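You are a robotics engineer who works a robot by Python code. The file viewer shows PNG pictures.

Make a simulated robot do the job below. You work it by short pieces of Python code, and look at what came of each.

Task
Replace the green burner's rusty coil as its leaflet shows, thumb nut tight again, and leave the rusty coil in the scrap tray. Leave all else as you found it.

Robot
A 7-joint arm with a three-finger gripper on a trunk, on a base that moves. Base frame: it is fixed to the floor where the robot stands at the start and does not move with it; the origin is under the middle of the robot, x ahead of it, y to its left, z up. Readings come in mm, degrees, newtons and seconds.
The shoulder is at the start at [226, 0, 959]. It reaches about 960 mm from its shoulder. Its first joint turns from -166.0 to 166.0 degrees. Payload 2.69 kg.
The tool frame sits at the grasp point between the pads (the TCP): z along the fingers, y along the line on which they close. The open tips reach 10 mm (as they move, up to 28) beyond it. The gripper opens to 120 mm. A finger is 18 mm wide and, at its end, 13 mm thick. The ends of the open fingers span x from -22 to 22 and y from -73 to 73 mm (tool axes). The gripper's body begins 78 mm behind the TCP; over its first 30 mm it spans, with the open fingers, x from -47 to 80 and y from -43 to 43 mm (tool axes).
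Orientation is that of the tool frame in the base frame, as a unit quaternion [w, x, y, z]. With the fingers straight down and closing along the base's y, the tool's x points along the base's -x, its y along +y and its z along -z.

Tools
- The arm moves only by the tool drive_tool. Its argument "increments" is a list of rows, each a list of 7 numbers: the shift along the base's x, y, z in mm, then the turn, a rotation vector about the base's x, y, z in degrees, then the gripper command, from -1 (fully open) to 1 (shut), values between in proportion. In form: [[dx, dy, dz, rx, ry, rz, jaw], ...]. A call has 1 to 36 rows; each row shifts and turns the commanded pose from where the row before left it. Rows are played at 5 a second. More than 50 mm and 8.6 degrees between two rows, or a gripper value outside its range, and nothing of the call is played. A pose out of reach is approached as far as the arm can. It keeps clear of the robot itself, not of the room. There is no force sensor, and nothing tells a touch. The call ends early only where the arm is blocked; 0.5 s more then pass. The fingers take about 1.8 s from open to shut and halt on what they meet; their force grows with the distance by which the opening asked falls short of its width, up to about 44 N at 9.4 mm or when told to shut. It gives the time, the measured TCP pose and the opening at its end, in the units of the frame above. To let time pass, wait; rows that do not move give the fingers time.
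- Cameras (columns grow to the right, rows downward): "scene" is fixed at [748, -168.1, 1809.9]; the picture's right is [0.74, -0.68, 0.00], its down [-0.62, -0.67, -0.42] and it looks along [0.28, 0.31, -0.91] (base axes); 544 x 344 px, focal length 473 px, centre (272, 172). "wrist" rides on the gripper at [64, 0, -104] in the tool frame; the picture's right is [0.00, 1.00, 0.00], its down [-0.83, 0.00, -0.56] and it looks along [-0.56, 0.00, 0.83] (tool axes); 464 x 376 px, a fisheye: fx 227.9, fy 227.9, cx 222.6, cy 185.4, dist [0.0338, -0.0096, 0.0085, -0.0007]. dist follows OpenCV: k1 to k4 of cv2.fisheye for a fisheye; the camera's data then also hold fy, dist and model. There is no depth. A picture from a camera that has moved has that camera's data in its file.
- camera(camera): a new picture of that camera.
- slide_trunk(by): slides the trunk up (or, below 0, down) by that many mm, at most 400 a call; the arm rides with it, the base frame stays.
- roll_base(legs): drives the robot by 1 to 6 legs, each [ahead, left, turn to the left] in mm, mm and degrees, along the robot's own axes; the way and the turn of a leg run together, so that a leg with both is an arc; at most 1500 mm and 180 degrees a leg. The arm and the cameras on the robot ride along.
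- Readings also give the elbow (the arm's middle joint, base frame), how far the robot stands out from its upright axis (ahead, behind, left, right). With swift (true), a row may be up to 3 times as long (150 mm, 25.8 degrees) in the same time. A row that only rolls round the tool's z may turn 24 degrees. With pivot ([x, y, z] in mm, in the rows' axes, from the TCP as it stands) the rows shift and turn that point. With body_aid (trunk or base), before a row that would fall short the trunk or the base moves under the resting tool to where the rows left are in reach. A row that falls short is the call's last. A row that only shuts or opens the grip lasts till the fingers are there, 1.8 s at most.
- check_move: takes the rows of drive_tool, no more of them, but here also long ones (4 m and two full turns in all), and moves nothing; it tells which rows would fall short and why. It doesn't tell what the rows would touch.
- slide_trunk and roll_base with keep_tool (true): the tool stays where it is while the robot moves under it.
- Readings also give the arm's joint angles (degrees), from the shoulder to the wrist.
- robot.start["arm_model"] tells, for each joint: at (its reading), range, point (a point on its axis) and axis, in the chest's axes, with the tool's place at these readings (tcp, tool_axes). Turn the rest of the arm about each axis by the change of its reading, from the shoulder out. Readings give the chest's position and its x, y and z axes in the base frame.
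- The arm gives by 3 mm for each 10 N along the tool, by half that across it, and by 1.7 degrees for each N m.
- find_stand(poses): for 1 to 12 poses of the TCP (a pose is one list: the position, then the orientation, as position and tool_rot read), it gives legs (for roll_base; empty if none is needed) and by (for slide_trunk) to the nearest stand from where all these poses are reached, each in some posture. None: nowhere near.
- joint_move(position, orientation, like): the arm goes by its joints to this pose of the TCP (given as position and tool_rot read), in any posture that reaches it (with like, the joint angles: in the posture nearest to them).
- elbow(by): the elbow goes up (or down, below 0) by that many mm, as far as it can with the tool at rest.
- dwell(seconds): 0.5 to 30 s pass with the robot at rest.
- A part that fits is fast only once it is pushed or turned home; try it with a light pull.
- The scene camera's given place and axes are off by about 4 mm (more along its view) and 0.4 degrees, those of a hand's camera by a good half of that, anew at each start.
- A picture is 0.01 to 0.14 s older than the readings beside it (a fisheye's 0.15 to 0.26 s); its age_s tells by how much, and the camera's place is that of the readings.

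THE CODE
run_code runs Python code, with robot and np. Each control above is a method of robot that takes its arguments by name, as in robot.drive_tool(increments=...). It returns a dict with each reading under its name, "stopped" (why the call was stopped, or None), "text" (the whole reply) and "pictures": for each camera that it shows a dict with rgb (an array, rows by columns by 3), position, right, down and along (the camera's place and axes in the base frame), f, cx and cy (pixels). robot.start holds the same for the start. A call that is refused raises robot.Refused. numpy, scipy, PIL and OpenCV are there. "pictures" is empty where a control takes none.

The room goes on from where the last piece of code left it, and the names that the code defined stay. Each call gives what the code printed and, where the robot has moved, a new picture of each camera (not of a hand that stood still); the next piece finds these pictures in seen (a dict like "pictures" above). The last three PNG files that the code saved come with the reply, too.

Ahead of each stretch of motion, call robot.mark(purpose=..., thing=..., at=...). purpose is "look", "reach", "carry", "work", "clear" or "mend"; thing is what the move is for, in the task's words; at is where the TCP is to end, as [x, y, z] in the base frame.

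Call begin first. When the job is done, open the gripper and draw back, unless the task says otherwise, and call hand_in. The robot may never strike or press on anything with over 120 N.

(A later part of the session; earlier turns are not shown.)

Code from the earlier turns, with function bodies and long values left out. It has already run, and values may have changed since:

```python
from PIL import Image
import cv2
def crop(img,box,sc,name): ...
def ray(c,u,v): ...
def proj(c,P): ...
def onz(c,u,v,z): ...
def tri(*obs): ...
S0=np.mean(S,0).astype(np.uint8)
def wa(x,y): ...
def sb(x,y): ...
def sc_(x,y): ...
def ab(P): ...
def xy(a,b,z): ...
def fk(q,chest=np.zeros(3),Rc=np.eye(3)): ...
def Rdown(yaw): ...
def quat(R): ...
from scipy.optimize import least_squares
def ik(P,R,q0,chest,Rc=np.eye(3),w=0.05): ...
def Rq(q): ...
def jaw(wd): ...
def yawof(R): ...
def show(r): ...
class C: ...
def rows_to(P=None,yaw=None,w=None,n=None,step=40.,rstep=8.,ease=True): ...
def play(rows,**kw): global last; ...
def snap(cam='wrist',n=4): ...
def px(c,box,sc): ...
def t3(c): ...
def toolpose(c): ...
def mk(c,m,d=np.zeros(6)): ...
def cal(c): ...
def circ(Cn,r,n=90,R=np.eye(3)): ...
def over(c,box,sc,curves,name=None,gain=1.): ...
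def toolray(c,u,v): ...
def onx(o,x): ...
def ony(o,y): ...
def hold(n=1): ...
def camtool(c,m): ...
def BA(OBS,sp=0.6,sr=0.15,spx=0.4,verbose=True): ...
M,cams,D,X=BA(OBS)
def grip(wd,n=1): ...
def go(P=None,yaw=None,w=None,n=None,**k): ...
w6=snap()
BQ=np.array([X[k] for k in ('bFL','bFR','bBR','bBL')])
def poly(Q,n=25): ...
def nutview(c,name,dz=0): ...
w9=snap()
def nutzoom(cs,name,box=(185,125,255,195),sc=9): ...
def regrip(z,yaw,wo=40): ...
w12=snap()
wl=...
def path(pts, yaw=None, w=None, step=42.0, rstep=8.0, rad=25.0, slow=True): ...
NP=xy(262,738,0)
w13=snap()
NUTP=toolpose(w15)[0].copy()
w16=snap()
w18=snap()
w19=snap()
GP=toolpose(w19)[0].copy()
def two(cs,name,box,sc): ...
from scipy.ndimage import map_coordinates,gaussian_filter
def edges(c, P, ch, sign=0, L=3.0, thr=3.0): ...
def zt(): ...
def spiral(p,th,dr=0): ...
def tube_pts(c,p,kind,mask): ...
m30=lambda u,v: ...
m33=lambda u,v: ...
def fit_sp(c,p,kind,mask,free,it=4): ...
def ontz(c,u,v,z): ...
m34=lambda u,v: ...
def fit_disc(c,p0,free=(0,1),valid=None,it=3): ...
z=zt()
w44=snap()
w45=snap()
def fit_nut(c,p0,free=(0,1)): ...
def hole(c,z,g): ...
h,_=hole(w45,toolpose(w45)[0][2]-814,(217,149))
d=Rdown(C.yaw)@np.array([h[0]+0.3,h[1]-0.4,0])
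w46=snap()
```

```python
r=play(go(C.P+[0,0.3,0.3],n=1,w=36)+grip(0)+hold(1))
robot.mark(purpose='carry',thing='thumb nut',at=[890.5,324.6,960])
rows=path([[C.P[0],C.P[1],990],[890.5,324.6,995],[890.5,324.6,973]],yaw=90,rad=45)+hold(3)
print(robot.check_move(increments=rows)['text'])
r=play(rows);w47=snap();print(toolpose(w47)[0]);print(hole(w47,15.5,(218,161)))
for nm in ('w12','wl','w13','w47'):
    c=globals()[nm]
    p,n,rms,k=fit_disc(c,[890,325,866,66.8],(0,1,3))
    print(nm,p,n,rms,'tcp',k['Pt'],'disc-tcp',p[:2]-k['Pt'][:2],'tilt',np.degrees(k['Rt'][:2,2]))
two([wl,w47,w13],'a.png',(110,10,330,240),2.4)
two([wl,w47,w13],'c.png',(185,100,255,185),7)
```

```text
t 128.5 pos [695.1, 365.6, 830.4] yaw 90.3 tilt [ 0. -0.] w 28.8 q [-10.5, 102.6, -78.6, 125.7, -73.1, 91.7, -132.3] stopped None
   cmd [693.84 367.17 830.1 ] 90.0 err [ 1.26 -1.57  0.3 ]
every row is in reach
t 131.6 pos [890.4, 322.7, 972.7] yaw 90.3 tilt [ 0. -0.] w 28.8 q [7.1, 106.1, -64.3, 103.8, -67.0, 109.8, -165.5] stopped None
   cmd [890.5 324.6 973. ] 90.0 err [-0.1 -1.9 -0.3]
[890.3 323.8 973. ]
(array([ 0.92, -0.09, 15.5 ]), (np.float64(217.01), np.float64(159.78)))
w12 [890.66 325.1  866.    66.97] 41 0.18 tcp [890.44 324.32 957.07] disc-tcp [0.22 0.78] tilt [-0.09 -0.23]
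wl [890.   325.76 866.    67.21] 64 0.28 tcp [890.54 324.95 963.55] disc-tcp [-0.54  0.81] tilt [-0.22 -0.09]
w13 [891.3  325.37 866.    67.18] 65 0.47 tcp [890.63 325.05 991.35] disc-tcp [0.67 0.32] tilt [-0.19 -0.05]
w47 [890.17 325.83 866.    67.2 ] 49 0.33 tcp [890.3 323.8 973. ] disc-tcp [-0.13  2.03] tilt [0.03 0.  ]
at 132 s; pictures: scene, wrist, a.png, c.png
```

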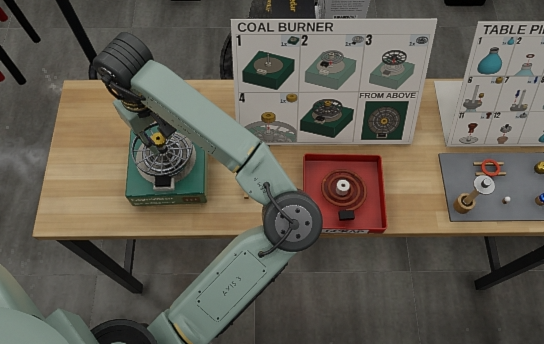

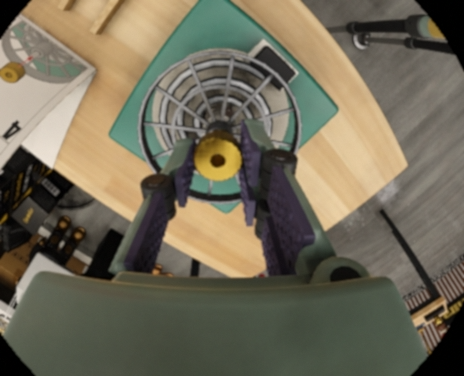

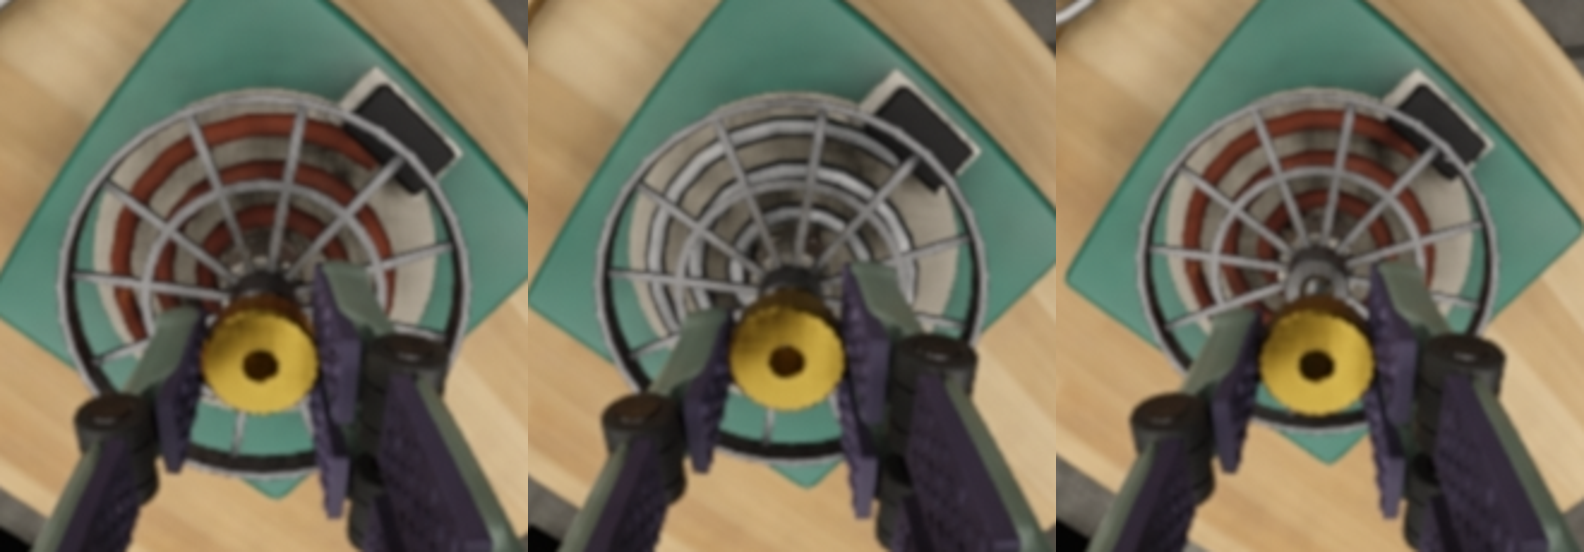

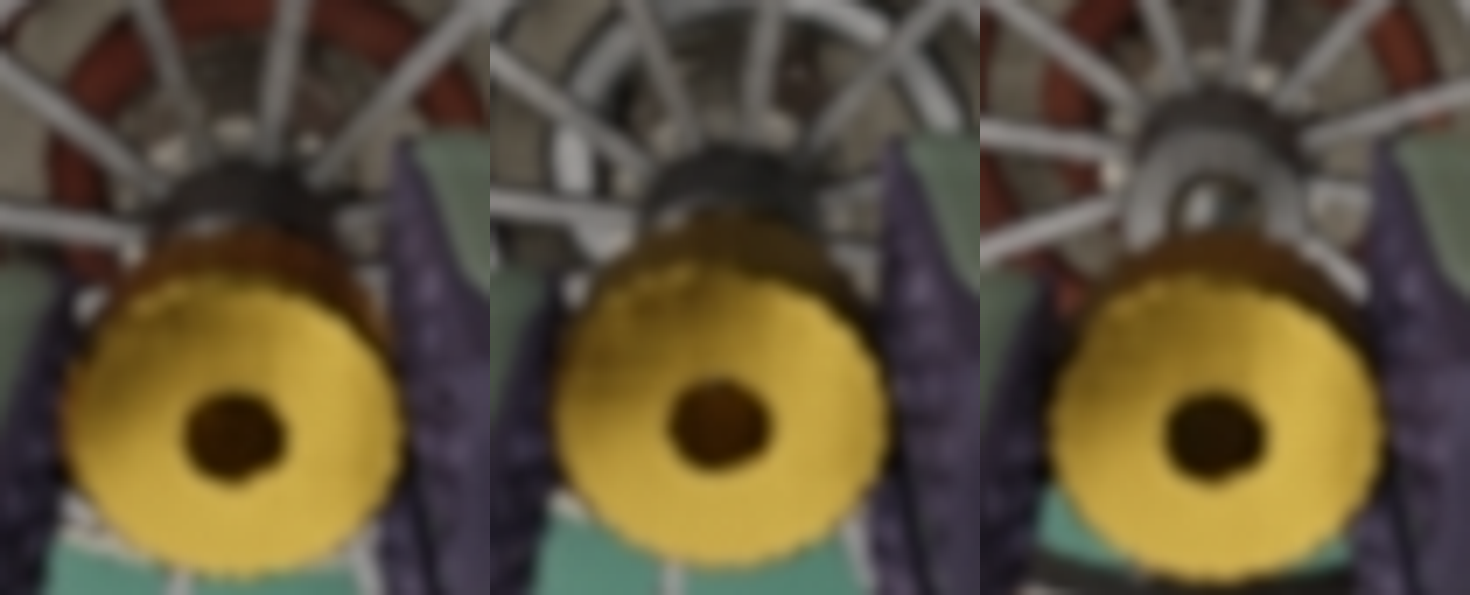

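```python
r=play(go(C.P+[-0.5,1.6,-2.5],n=1)+go([C.P[0],C.P[1],959.5],n=4)+hold(3));w48=snap();print(toolpose(w48)[0]);print(hole(w48,16.4,(218,161)))
two([w12,wl,w48],'c.png',(185,100,255,195),7)
```

```text
t 133.3 pos [890.5, 325.4, 960.5] yaw 90.3 tilt [ 0. -0.] w 28.8 q [7.1, 105.1, -65.2, 104.8, -68.0, 108.9, -165.2] stopped None
   cmd [890.  326.2 959.5] 90.0 err [ 0.5 -0.8  1. ]
[890.14 325.97 960.86]
(array([ 0.47, -0.16, 16.4 ]), (np.float64(216.93), np.float64(159.75)))
at 133 s; pictures: scene, wrist, c.png
```

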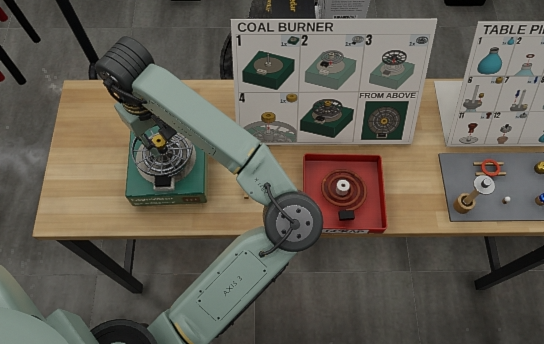

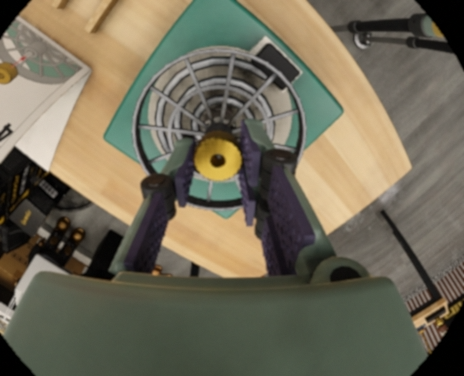

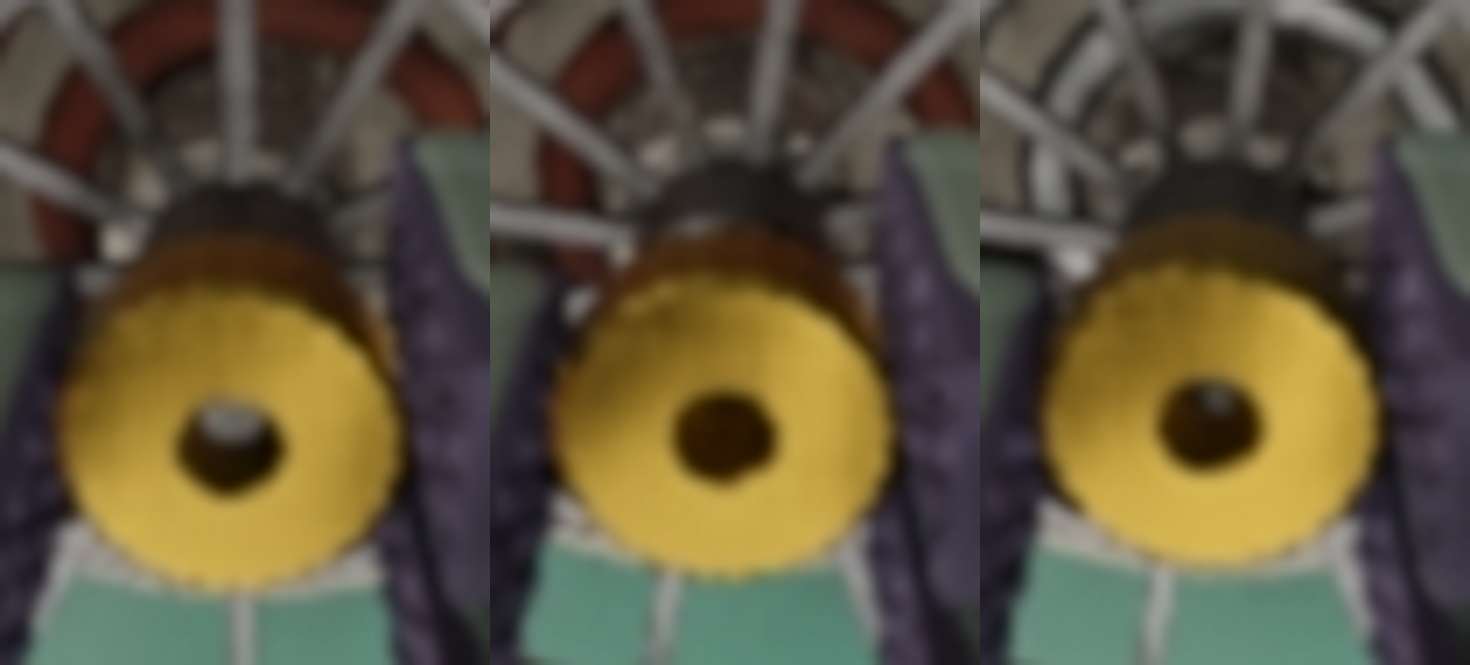

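```python
robot.mark(purpose='work',thing='thumb nut',at=[890.5,324.8,956])
r=play(go([890.5,324.9,958.3],-79,n=10)+go([890.5,324.9,957.6],-248,n=9)+hold(2));w49=snap();print(toolpose(w49)[0])
r=play(go([890.5,324.9,962.5],n=2)+hold(2));w50=snap();print(toolpose(w50)[0])
two([w48,w49,w50],'c.png',(185,100,255,195),7)
```

```text
t 137.6 pos [890.6, 325.4, 958.7] yaw 111.6 tilt [0.06 0.09] w 28.8 q [12.0, 116.9, -73.4, 104.9, -59.5, 97.3, 167.5] stopped None
   cmd [890.5 324.9 957.6] -248 err [0.1 0.5 1.1]
[890.56 326.08 959.49]
t 138.5 pos [890.6, 325.5, 958.7] yaw 111.6 tilt [0.06 0.09] w 28.8 q [12.0, 117.0, -73.4, 105.0, -59.4, 97.3, 167.5] stopped None
   cmd [890.5 324.9 962.5] -248 err [ 0.1  0.6 -3.8]
[890.6  326.11 959.48]
at 139 s; pictures: scene, wrist, c.png
```

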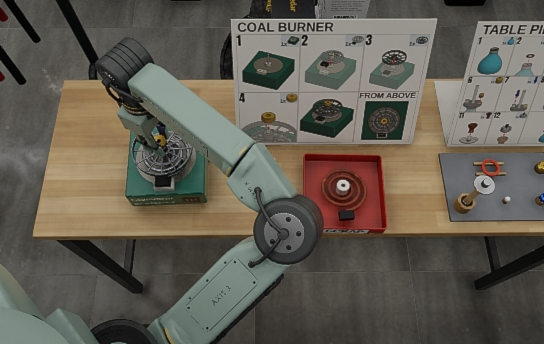

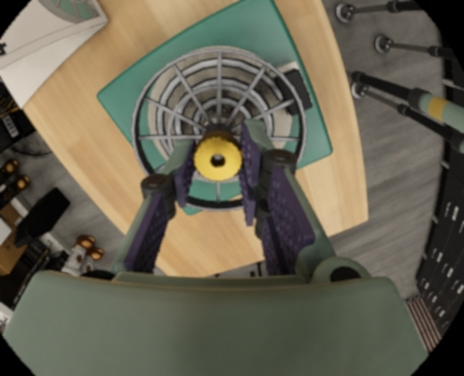

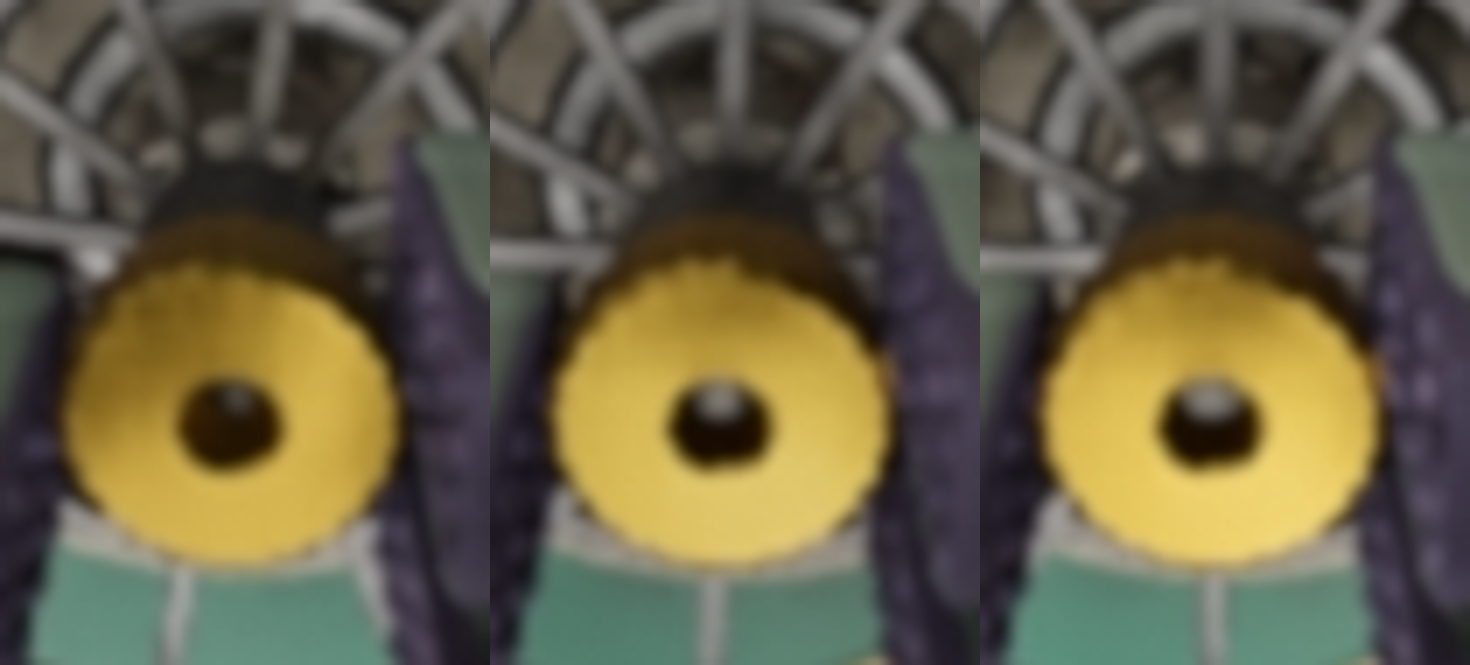

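```python
tin=338.
for i,stroke in enumerate((338,338,270)):
    zc=959.6-tin/360*1.25
    r=play(regrip(zc,90));zA=toolpose(snap(n=1))[0]
    if r['stopped']:break
    r=play(go(C.P+[0,0,-stroke/360*1.25-0.4],90-stroke,rstep=21.5)+hold(3));tin+=stroke
    wl2=snap();zB=toolpose(wl2)[0];lag=(yawof(toolpose(wl2)[1])-C.yaw+180)%360-180;print('fall',zB[2]-zA[2],'turned',tin,'lag',lag)
    if r['stopped'] or abs(lag)>1:break
two([w6,w9,wl2],'c.png',(185,100,255,195),7)
over(mk(wl2,M),(70,0,370,240),4,[poly(BQ)],'a.png',1.3)
```

```text
t 143.5 pos [891.4, 324.7, 957.4] yaw 90.0 tilt [-0.24  0.08] w 28.8 q [7.8, 105.7, -66.2, 105.1, -67.4, 107.6, -165.6] stopped None
   cmd [890.5  324.9  958.43] 90 err [ 0.9  -0.2  -1.03]
t 147.4 pos [890.0, 325.0, 956.2] yaw 111.9 tilt [-0.35  0.1 ] w 28.8 q [12.3, 118.0, -74.4, 105.0, -58.6, 96.2, 166.6] stopped None
   cmd [890.5  324.9  956.85] -248 err [-0.5   0.1  -0.65]
fall -1.0230522966103308 turned 676.0 lag -0.18328386248253992
t 152.4 pos [890.4, 325.4, 956.3] yaw 90.2 tilt [-0.32 -0.  ] w 28.8 q [8.3, 107.0, -67.5, 105.1, -66.4, 106.0, -166.4] stopped None
   cmd [890.5  324.9  957.25] 90 err [-0.1   0.5  -0.95]
t 156.3 pos [890.0, 326.0, 955.2] yaw 111.8 tilt [-0.22  0.29] w 28.8 q [12.8, 118.6, -75.1, 105.5, -58.3, 94.8, 166.3] stopped None
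   cmd [890.5  324.9  955.68] -248 err [-0.5   1.1  -0.48]
fall -0.4916316078001728 turned 1014.0 lag -0.21192949346038858
t 161.4 pos [890.1, 325.8, 955.5] yaw 90.3 tilt [-0.16 -0.16] w 28.8 q [7.2, 104.7, -65.8, 105.2, -68.3, 108.6, -165.3] stopped None
   cmd [890.5  324.9  956.08] 90 err [-0.4   0.9  -0.58]
t 164.7 pos [890.1, 324.7, 954.4] yaw 179.9 tilt [-0.23 -0.11] w 28.8 q [11.3, 114.4, -72.5, 105.5, -61.3, 98.9, 100.6] stopped None
   cmd [890.5  324.9  954.74] -180 err [-0.4  -0.2  -0.34]
fall -0.07830541160330995 turned 1284.0 lag -0.17411465050736297
at 165 s; pictures: scene, wrist, c.png, a.png
```

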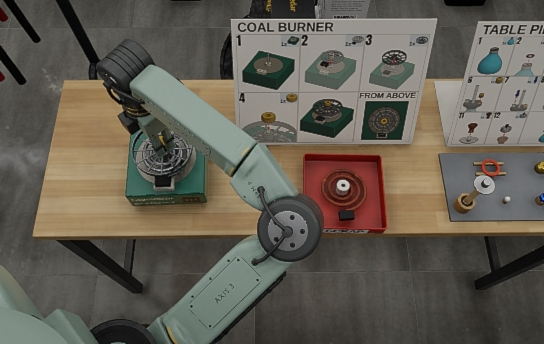

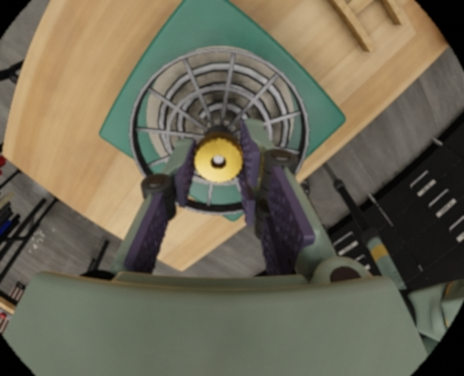

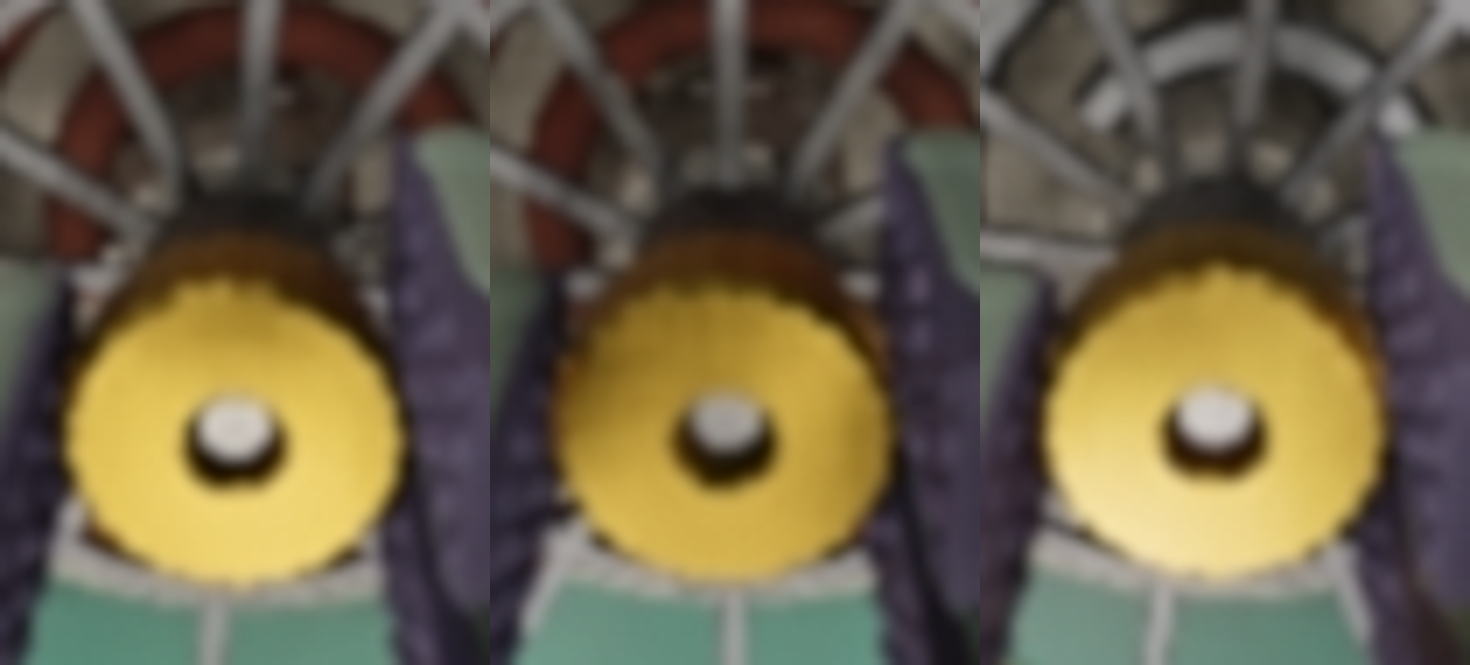

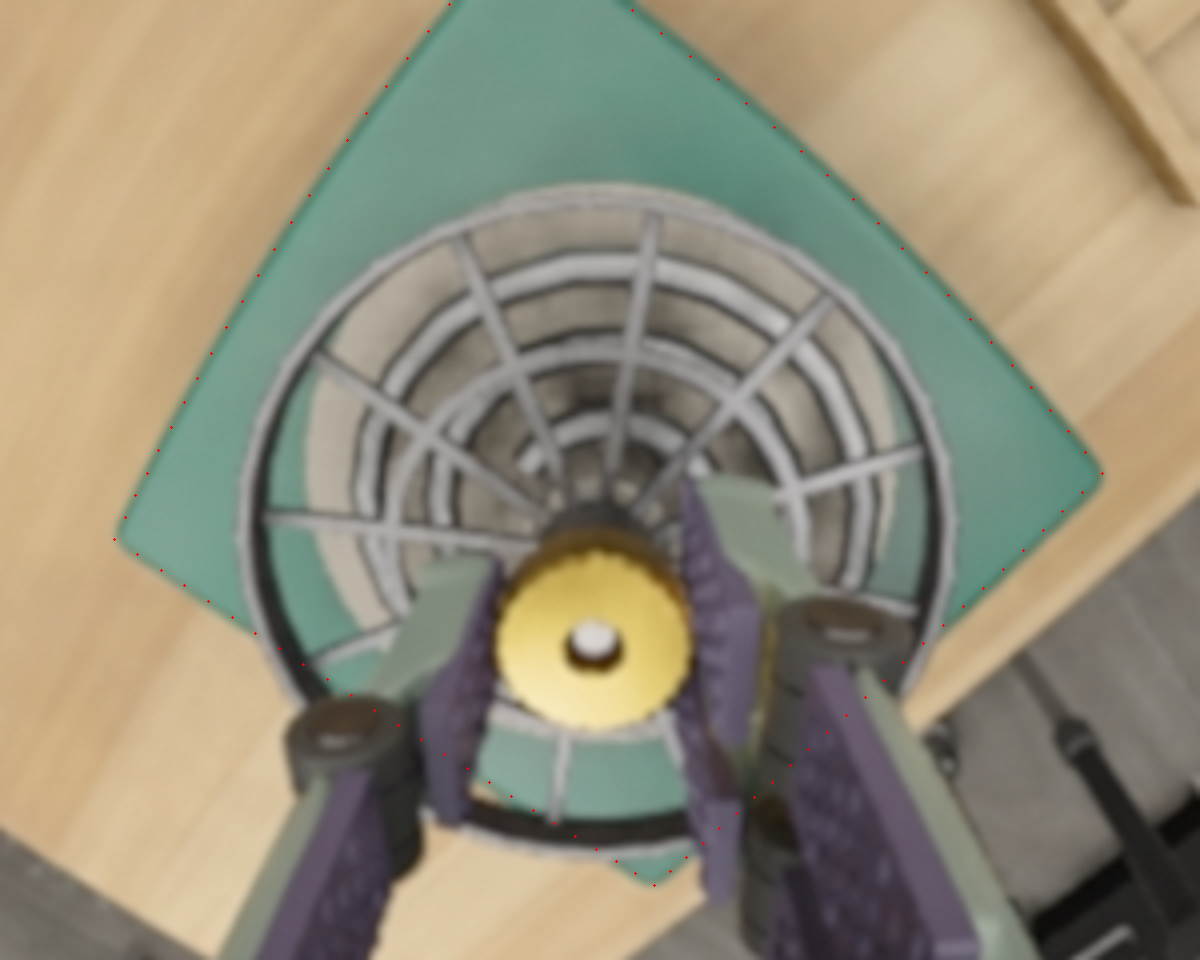

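```python
def burner_shift():
    g=snap('scene',3)['rgb'].astype(np.float32);out=[]
    for (x0,y0,x1,y1) in [(120,184,146,210),(188,184,214,210)]:
        a=S0[y0:y1,x0:x1].astype(np.float32);b=g[y0:y1,x0:x1]
        fa=(a[...,0]-a[...,1])/(a.sum(2)+20);fb=(b[...,0]-b[...,1])/(b.sum(2)+20)
        try: _,Wm=cv2.findTransformECC(fa,fb,np.eye(2,3,dtype=np.float32),cv2.MOTION_TRANSLATION,(3,50,1e-5),None,1);out+=list(Wm[:,2])
        except Exception as e: out+=[np.nan]*2
    return np.array(out)
def lagnow():
    c=snap(n=1);return (yawof(toolpose(c)[1])-C.yaw+180)%360-180
print(burner_shift())
for st in (28,20,20):
    r=play(go(C.P+[0,0,-st/360*1.25],C.yaw-st,n=2)+hold(2));tin+=st
    lg=lagnow();bs=burner_shift();print('turned',tin,'lag',round(lg,2),bs)
    if abs(lg)>0.6 or np.nanmax(np.abs(bs))>0.6 or r['stopped']:break
```

```text
[-0.01  0.03 -0.16 -0.15]
t 165.6 pos [890.4, 324.8, 954.3] yaw 151.8 tilt [-0.19  0.17] w 28.8 q [11.8, 115.8, -73.3, 105.3, -60.2, 97.6, 127.9] stopped None
   cmd [890.5  324.9  954.64] -208 err [-0.1  -0.1  -0.34]
turned 1312.0 lag -0.31 [ 0.06 -0.03 -0.13 -0.16]
t 166.5 pos [890.6, 324.8, 954.2] yaw 132.0 tilt [-0.21  0.09] w 28.8 q [11.8, 115.7, -73.2, 105.4, -60.4, 97.6, 147.7] stopped None
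   cmd [890.5  324.9  954.58] -228 err [ 0.1  -0.1  -0.38]
turned 1332.0 lag -0.07 [ 0.01  0.05 -0.18 -0.18]
t 167.4 pos [889.8, 325.8, 954.9] yaw 111.9 tilt [-0.19  0.13] w 28.8 q [12.9, 119.0, -75.3, 105.4, -58.0, 94.7, 166.0] stopped None
   cmd [890.5  324.9  954.51] -248 err [-0.7   0.9   0.39]
turned 1352.0 lag -0.09 [-0.01 -0.02 -0.15 -0.15]
at 167 s; pictures: scene, wrist
```

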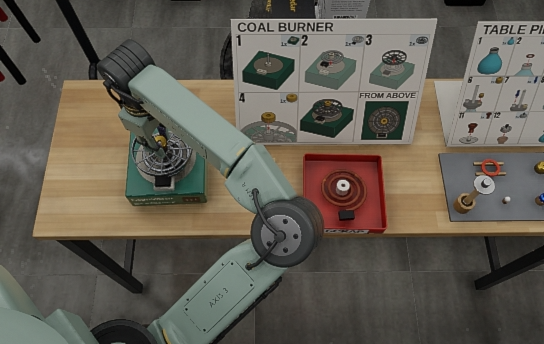

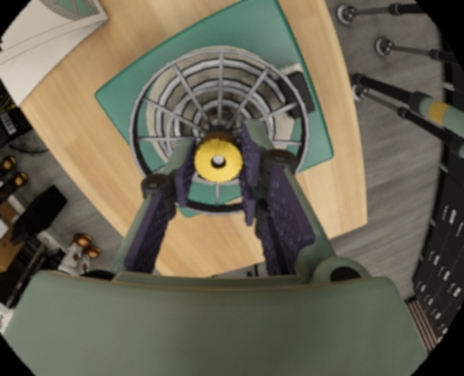

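```python
r=play(regrip(955.2,90));print(lagnow())
for i in range(9):
    st=22
    r=play(go(C.P+[0,0,-st/360*1.25],C.yaw-st,n=2)+hold(2));tin+=st
    lg=lagnow();bs=burner_shift();print('turned',tin,'lag',round(lg,2),bs)
    if abs(lg)>0.7 or np.nanmax(np.abs(bs))>0.6 or r['stopped']:break
w51=snap()
two([w6,wl2,w51],'c.png',(185,100,255,195),7)
over(mk(w51,M),(70,0,370,240),4,[poly(BQ)],'a.png',1.3)
```

```text
t 172.4 pos [889.7, 325.4, 954.9] yaw 90.3 tilt [-0.24  0.08] w 28.8 q [7.6, 104.8, -65.9, 105.5, -68.1, 108.1, -165.3] stopped None
   cmd [890.5 324.9 955.2] 90 err [-0.8  0.5 -0.3]
0.19410670767433658
t 173.3 pos [889.8, 325.3, 954.8] yaw 68.1 tilt [-0.22  0.13] w 28.8 q [9.1, 108.0, -68.3, 105.7, -65.9, 104.6, -144.6] stopped None
   cmd [890.5  324.9  955.12] 68 err [-0.7   0.4  -0.32]
turned 1374.0 lag 0.08 [ 0.06  0.04 -0.14 -0.12]
t 174.2 pos [890.1, 324.3, 955.0] yaw 46.3 tilt [-0.03  0.36] w 28.8 q [10.2, 110.9, -70.3, 105.7, -63.9, 101.8, -124.1] stopped None
   cmd [890.5  324.9  955.05] 46 err [-0.4  -0.6  -0.05]
turned 1396.0 lag 0.21 [ 0.04  0.06 -0.13 -0.14]
t 175.1 pos [890.1, 324.2, 954.9] yaw 24.3 tilt [0. 0.] w 28.8 q [11.4, 114.1, -72.3, 105.8, -61.7, 98.8, -103.7] stopped None
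   cmd [890.5  324.9  954.97] 24 err [-0.4  -0.7  -0.07]
turned 1418.0 lag 0.21 [ 0.01  0.   -0.08 -0.17]
t 176.0 pos [890.0, 324.2, 954.9] yaw 2.1 tilt [-0.12  0.11] w 28.8 q [11.8, 115.4, -72.9, 105.6, -60.7, 97.9, -82.2] stopped None
   cmd [890.5  324.9  954.89] 2 err [-0.5  -0.7   0.01]
turned 1440.0 lag 0.08 [ 0.02 -0.04 -0.05 -0.16]
t 176.9 pos [889.8, 324.2, 954.8] yaw -19.3 tilt [0.02 0.11] w 28.8 q [11.7, 115.3, -72.9, 105.6, -60.8, 98.1, -60.7] stopped None
   cmd [890.5  324.9  954.82] -20 err [-0.7  -0.7  -0.02]
turned 1462.0 lag 0.63 [ 0.    0.02 -0.08 -0.17]
t 177.8 pos [888.6, 324.7, 954.8] yaw -41.8 tilt [-0.26 -0.03] w 28.8 q [11.3, 114.3, -72.4, 105.4, -61.3, 99.0, -37.8] stopped None
   cmd [890.5  324.9  954.74] -42 err [-1.9  -0.2   0.06]
turned 1484.0 lag 0.19 [ 0.05 -0.   -0.1  -0.21]
t 178.7 pos [889.6, 324.2, 955.3] yaw -63.1 tilt [-0.32 -0.08] w 28.8 q [11.3, 114.2, -72.3, 105.5, -61.4, 99.0, -16.5] stopped None
   cmd [890.5  324.9  954.67] -64 err [-0.9  -0.7   0.63]
turned 1506.0 lag 0.95 [ 0.06 -0.   -0.16 -0.13]
at 179 s; pictures: scene, wrist, c.png, a.png
```

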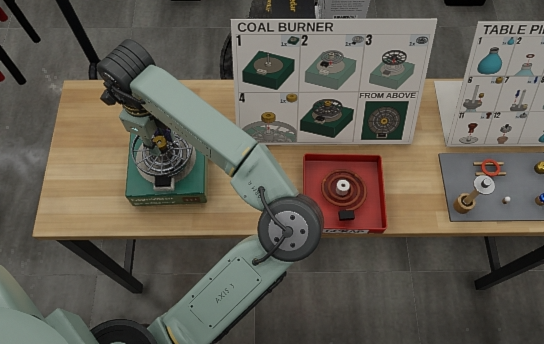

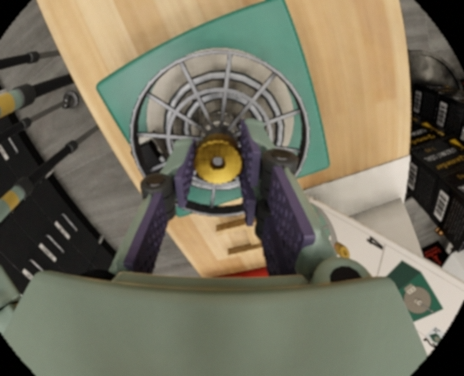

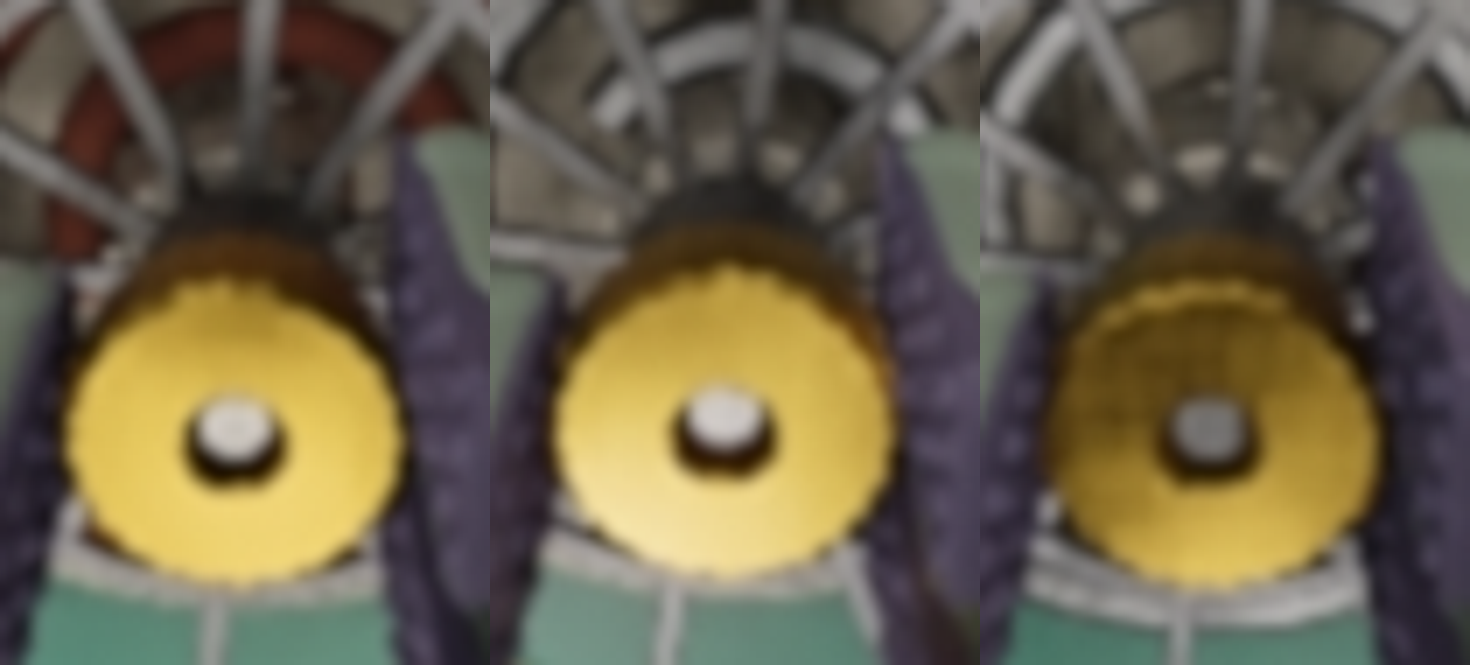

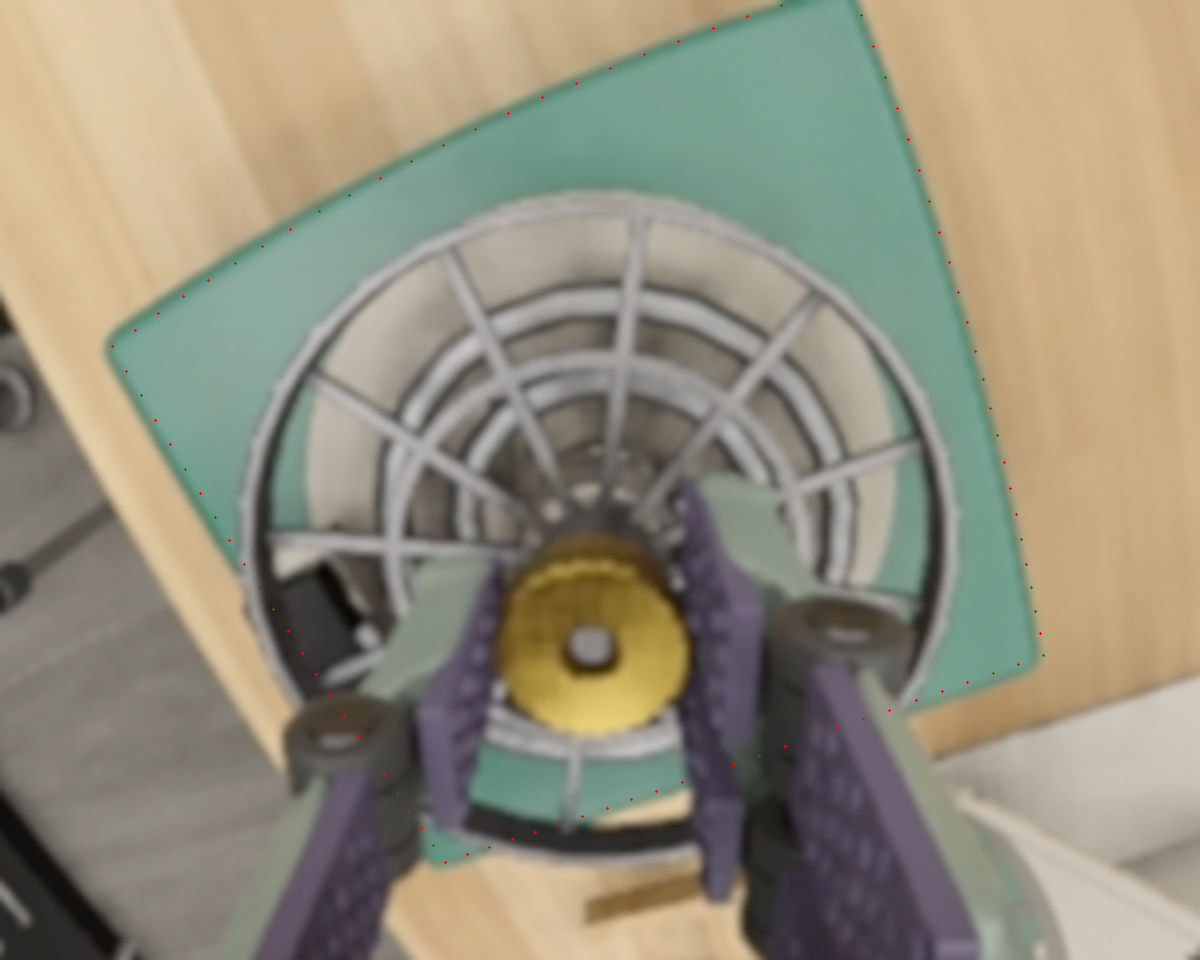

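```python
w51=snap(n=10)
r=play(go(None,C.yaw-7,n=2)+hold(3));tin+=7
w52=snap(n=10);print(lagnow(),burner_shift())
def unwrap(c,rr=np.arange(11,17,.2),z=15.0):
    h,_=hole(c,z,(218,162));ct=camtool(c,M);t=np.radians(np.arange(-180,180,.5))
    P=np.array([[h[0]+r_*np.cos(a),h[1]+r_*np.sin(a),z] for r_ in rr for a in t]);p=proj(ct,P)
    return np.stack([map_coordinates(c['rgb'][...,k].astype(float),[p[:,1],p[:,0]],order=3).reshape(len(rr),len(t)) for k in range(3)],-1)
U=[unwrap(c) for c in (w51,w52)]
Image.fromarray(np.clip(np.vstack(U)*1.4,0,255).astype(np.uint8)).resize((1440,360),Image.BICUBIC).save('a.png')
two([w51,w52],'c.png',(185,125,255,195),11)
```

```text
t 179.8 pos [889.4, 324.0, 955.2] yaw -70.6 tilt [-0.16 -0.03] w 28.8 q [11.7, 115.5, -73.2, 105.5, -60.5, 97.8, -9.4] stopped None
   cmd [890.5  324.9  954.67] -71 err [-1.1  -0.9   0.53]
0.34319368014757856 [ 0.01 -0.01 -0.1  -0.18]
at 180 s; pictures: scene, wrist, a.png, c.png
```

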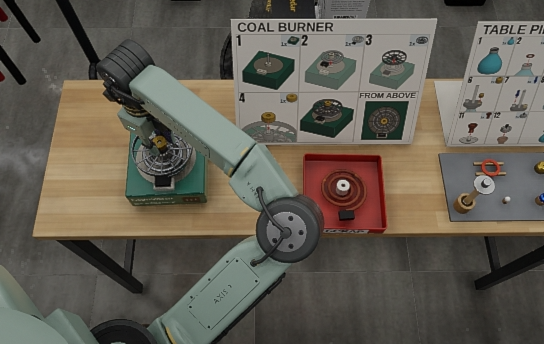

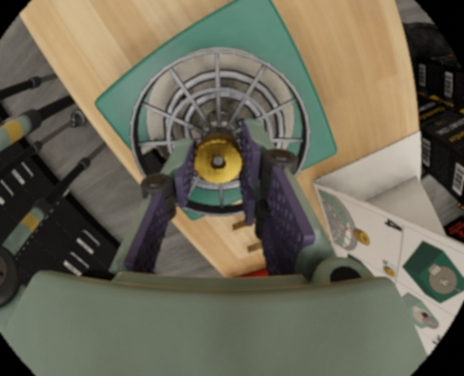

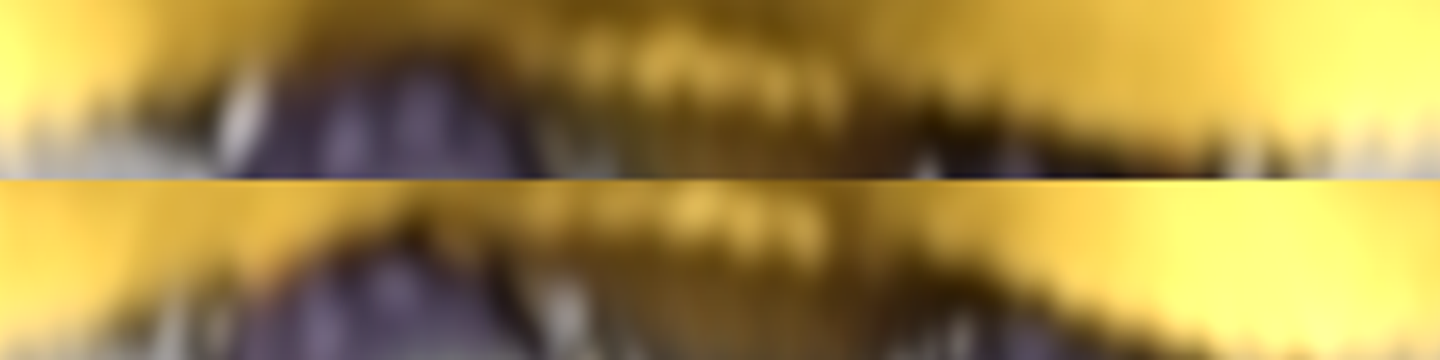

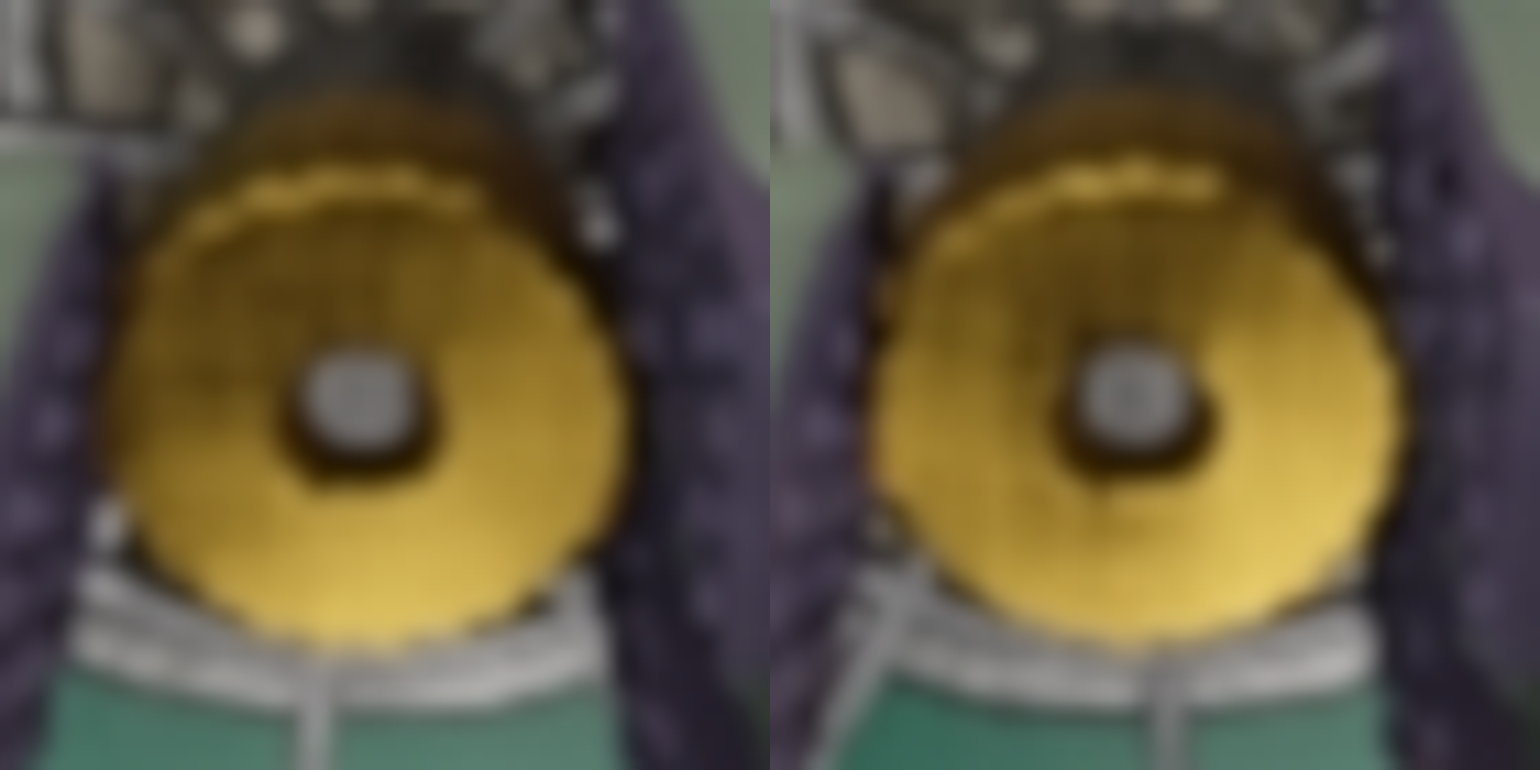

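```python
def rimprof(c,z=15.):
    ct=camtool(c,M);p=fit_nut(c,[-0.2,0.3,z,14.5],(0,1,3))
    t=np.radians(np.arange(0,360,1.5));rr=np.arange(12,17.5,.05)
    im=c['rgb'].astype(float);f=(im[...,0]+im[...,1])/2-im[...,2]
    out=[]
    for a in t:
        P=np.c_[p[0]+rr*np.cos(a),p[1]+rr*np.sin(a),0*rr+z];q=proj(ct,P)
        v=map_coordinates(f,[q[:,1],q[:,0]],order=1);out.append(np.clip(v/v[:10].mean(),0,1.3).sum()*.05+12)
    out=np.array(out);return t,out-gaussian_filter(out,6,mode='wrap')
import matplotlib; matplotlib.use('Agg'); import matplotlib.pyplot as plt
fig,ax=plt.subplots(3,1,figsize=(14,9))
for a,pair in zip(ax,[('w49','w50','w48'),('w13','w14','wl'),('w51','w52')]):
    for nm in pair:
        t,o=rimprof(globals()[nm]);a.plot(np.degrees(t),o,label=nm)
        m=(np.abs(np.degrees(t)-180)<60)|(np.degrees(t)<50)|(np.degrees(t)>310)
        sp=[(abs((o*m*np.exp(-1j*k*t)).sum()).round(1),k,np.degrees(np.angle((o*m*np.exp(-1j*k*t)).sum())).round()) for k in range(14,50)]
        print(nm,[(float(x),k,float(ph)) for x,k,ph in sorted(sp)[::-1][:4]])
    a.legend()
plt.savefig('a.png')
```

```text
Traceback (most recent call last):
  File "code64", line 11, in <module>
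    import matplotlib; matplotlib.use('Agg'); import matplotlib.pyplot as plt
    ^^^^^^^^^^^^^^^^^
ModuleNotFoundError: No module named 'matplotlib'
at 180 s; pictures: none, as the robot has not moved
```

```python
can=np.full((900,1440,3),255,np.uint8)
for j,pair in enumerate([('w49','w50','w48'),('w13','w14','wl'),('w51','w52')]):
    for nm,col in zip(pair,[(255,0,0),(0,0,255),(0,160,0)]):
        t,o=rimprof(globals()[nm]);cv2.polylines(can,[np.c_[np.degrees(t)*4,150+300*j-o*250].astype(np.int32)],False,col,2)
        m=(np.abs(np.degrees(t)-180)<60)|(np.degrees(t)<50)|(np.degrees(t)>310)
        sp=[(abs((o*m*np.exp(-1j*k*t)).sum()).round(1),k,np.degrees(np.angle((o*m*np.exp(-1j*k*t)).sum())).round()) for k in range(14,50)]
        print(nm,[(float(x),k,float(ph)) for x,k,ph in sorted(sp)[::-1][:4]])
Image.fromarray(can).save('a.png')
```

```text
w49 [(2.4, 24, -108.0), (1.8, 26, -96.0), (1.4, 22, -88.0), (1.2, 18, 36.0)]
w50 [(2.5, 24, -100.0), (1.9, 26, -91.0), (1.4, 14, -177.0), (1.3, 22, -90.0)]
w48 [(2.4, 16, -171.0), (2.2, 24, -111.0), (2.1, 14, 162.0), (1.6, 26, -84.0)]
w13 [(2.4, 15, -145.0), (2.0, 24, 142.0), (1.5, 22, 179.0), (1.2, 25, -38.0)]
w14 [(1.9, 14, -125.0), (1.5, 18, 73.0), (1.5, 17, -104.0), (1.3, 23, -104.0)]
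wl [(2.8, 24, 139.0), (2.4, 14, 82.0), (2.2, 26, 148.0), (1.4, 19, -100.0)]
w51 [(4.1, 24, 165.0), (2.8, 26, 151.0), (2.8, 22, -176.0), (1.7, 14, 93.0)]
w52 [(3.6, 24, -8.0), (2.8, 26, -5.0), (2.3, 14, -103.0), (2.0, 19, 128.0)]
at 180 s; pictures: a.png
```

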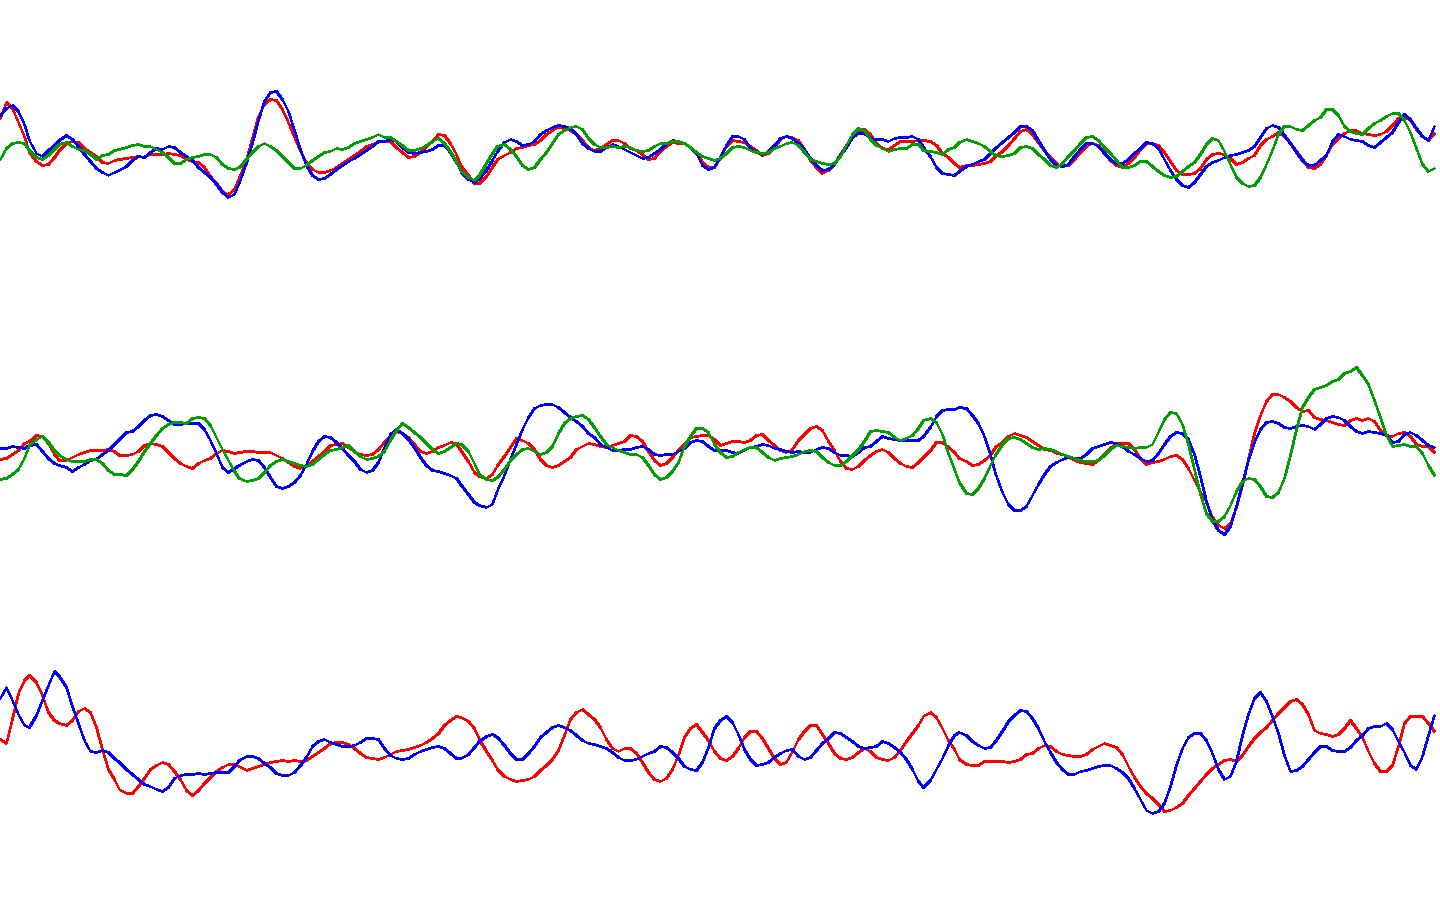

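```python
for nm in ('w5','w6','w51','w52'):
    c=globals()[nm];t,o=rimprof(c,15. if nm!='w5' else 12.);m=(np.abs(np.degrees(t)-180)<60)|(np.degrees(t)<50)|(np.degrees(t)>310)
    ph=np.degrees(np.angle((o*m*np.exp(-24j*t)).sum()));print(nm,round((yawof(toolpose(c)[1])+ph/24)%15,1),round((yawof(toolpose(c)[1])-ph/24)%15,1))
robot.mark(purpose='clear',thing='thumb nut',at=[875,320,1075])
r=play(grip(50)+go(C.P+[0,0,35],n=2,w=70)+path([[875,320,1075]],w=120)+hold(3))
wf=snap();sf=snap('scene',8)
crop(sf['rgb'],(40,100,400,245),4,'a.png')
Image.fromarray(np.hstack([S0[110:215,115:220],sf['rgb'][110:215,115:220]])).resize((1470,735),Image.BICUBIC).save('b.png')
df=np.abs(sf['rgb'].astype(float)-S0).max(2);Image.fromarray(np.clip(df*4,0,255).astype(np.uint8)).resize((1088,688)).save('c.png')
```

```text
w5 13.7 5.9
w6 13.4 6.3
w51 3.8 5.1
w52 4.0 4.7
t 182.2 pos [875.4, 319.9, 1074.1] yaw -70.9 tilt [ 0.12 -0.23] w 119.7 q [7.9, 121.4, -63.0, 92.7, -54.8, 111.4, -9.6] stopped None
   cmd [ 875.  320. 1075.] -71.0 err [ 0.4 -0.1 -0.9]
at 182 s; pictures: scene, wrist, a.png, b.png, c.png
```

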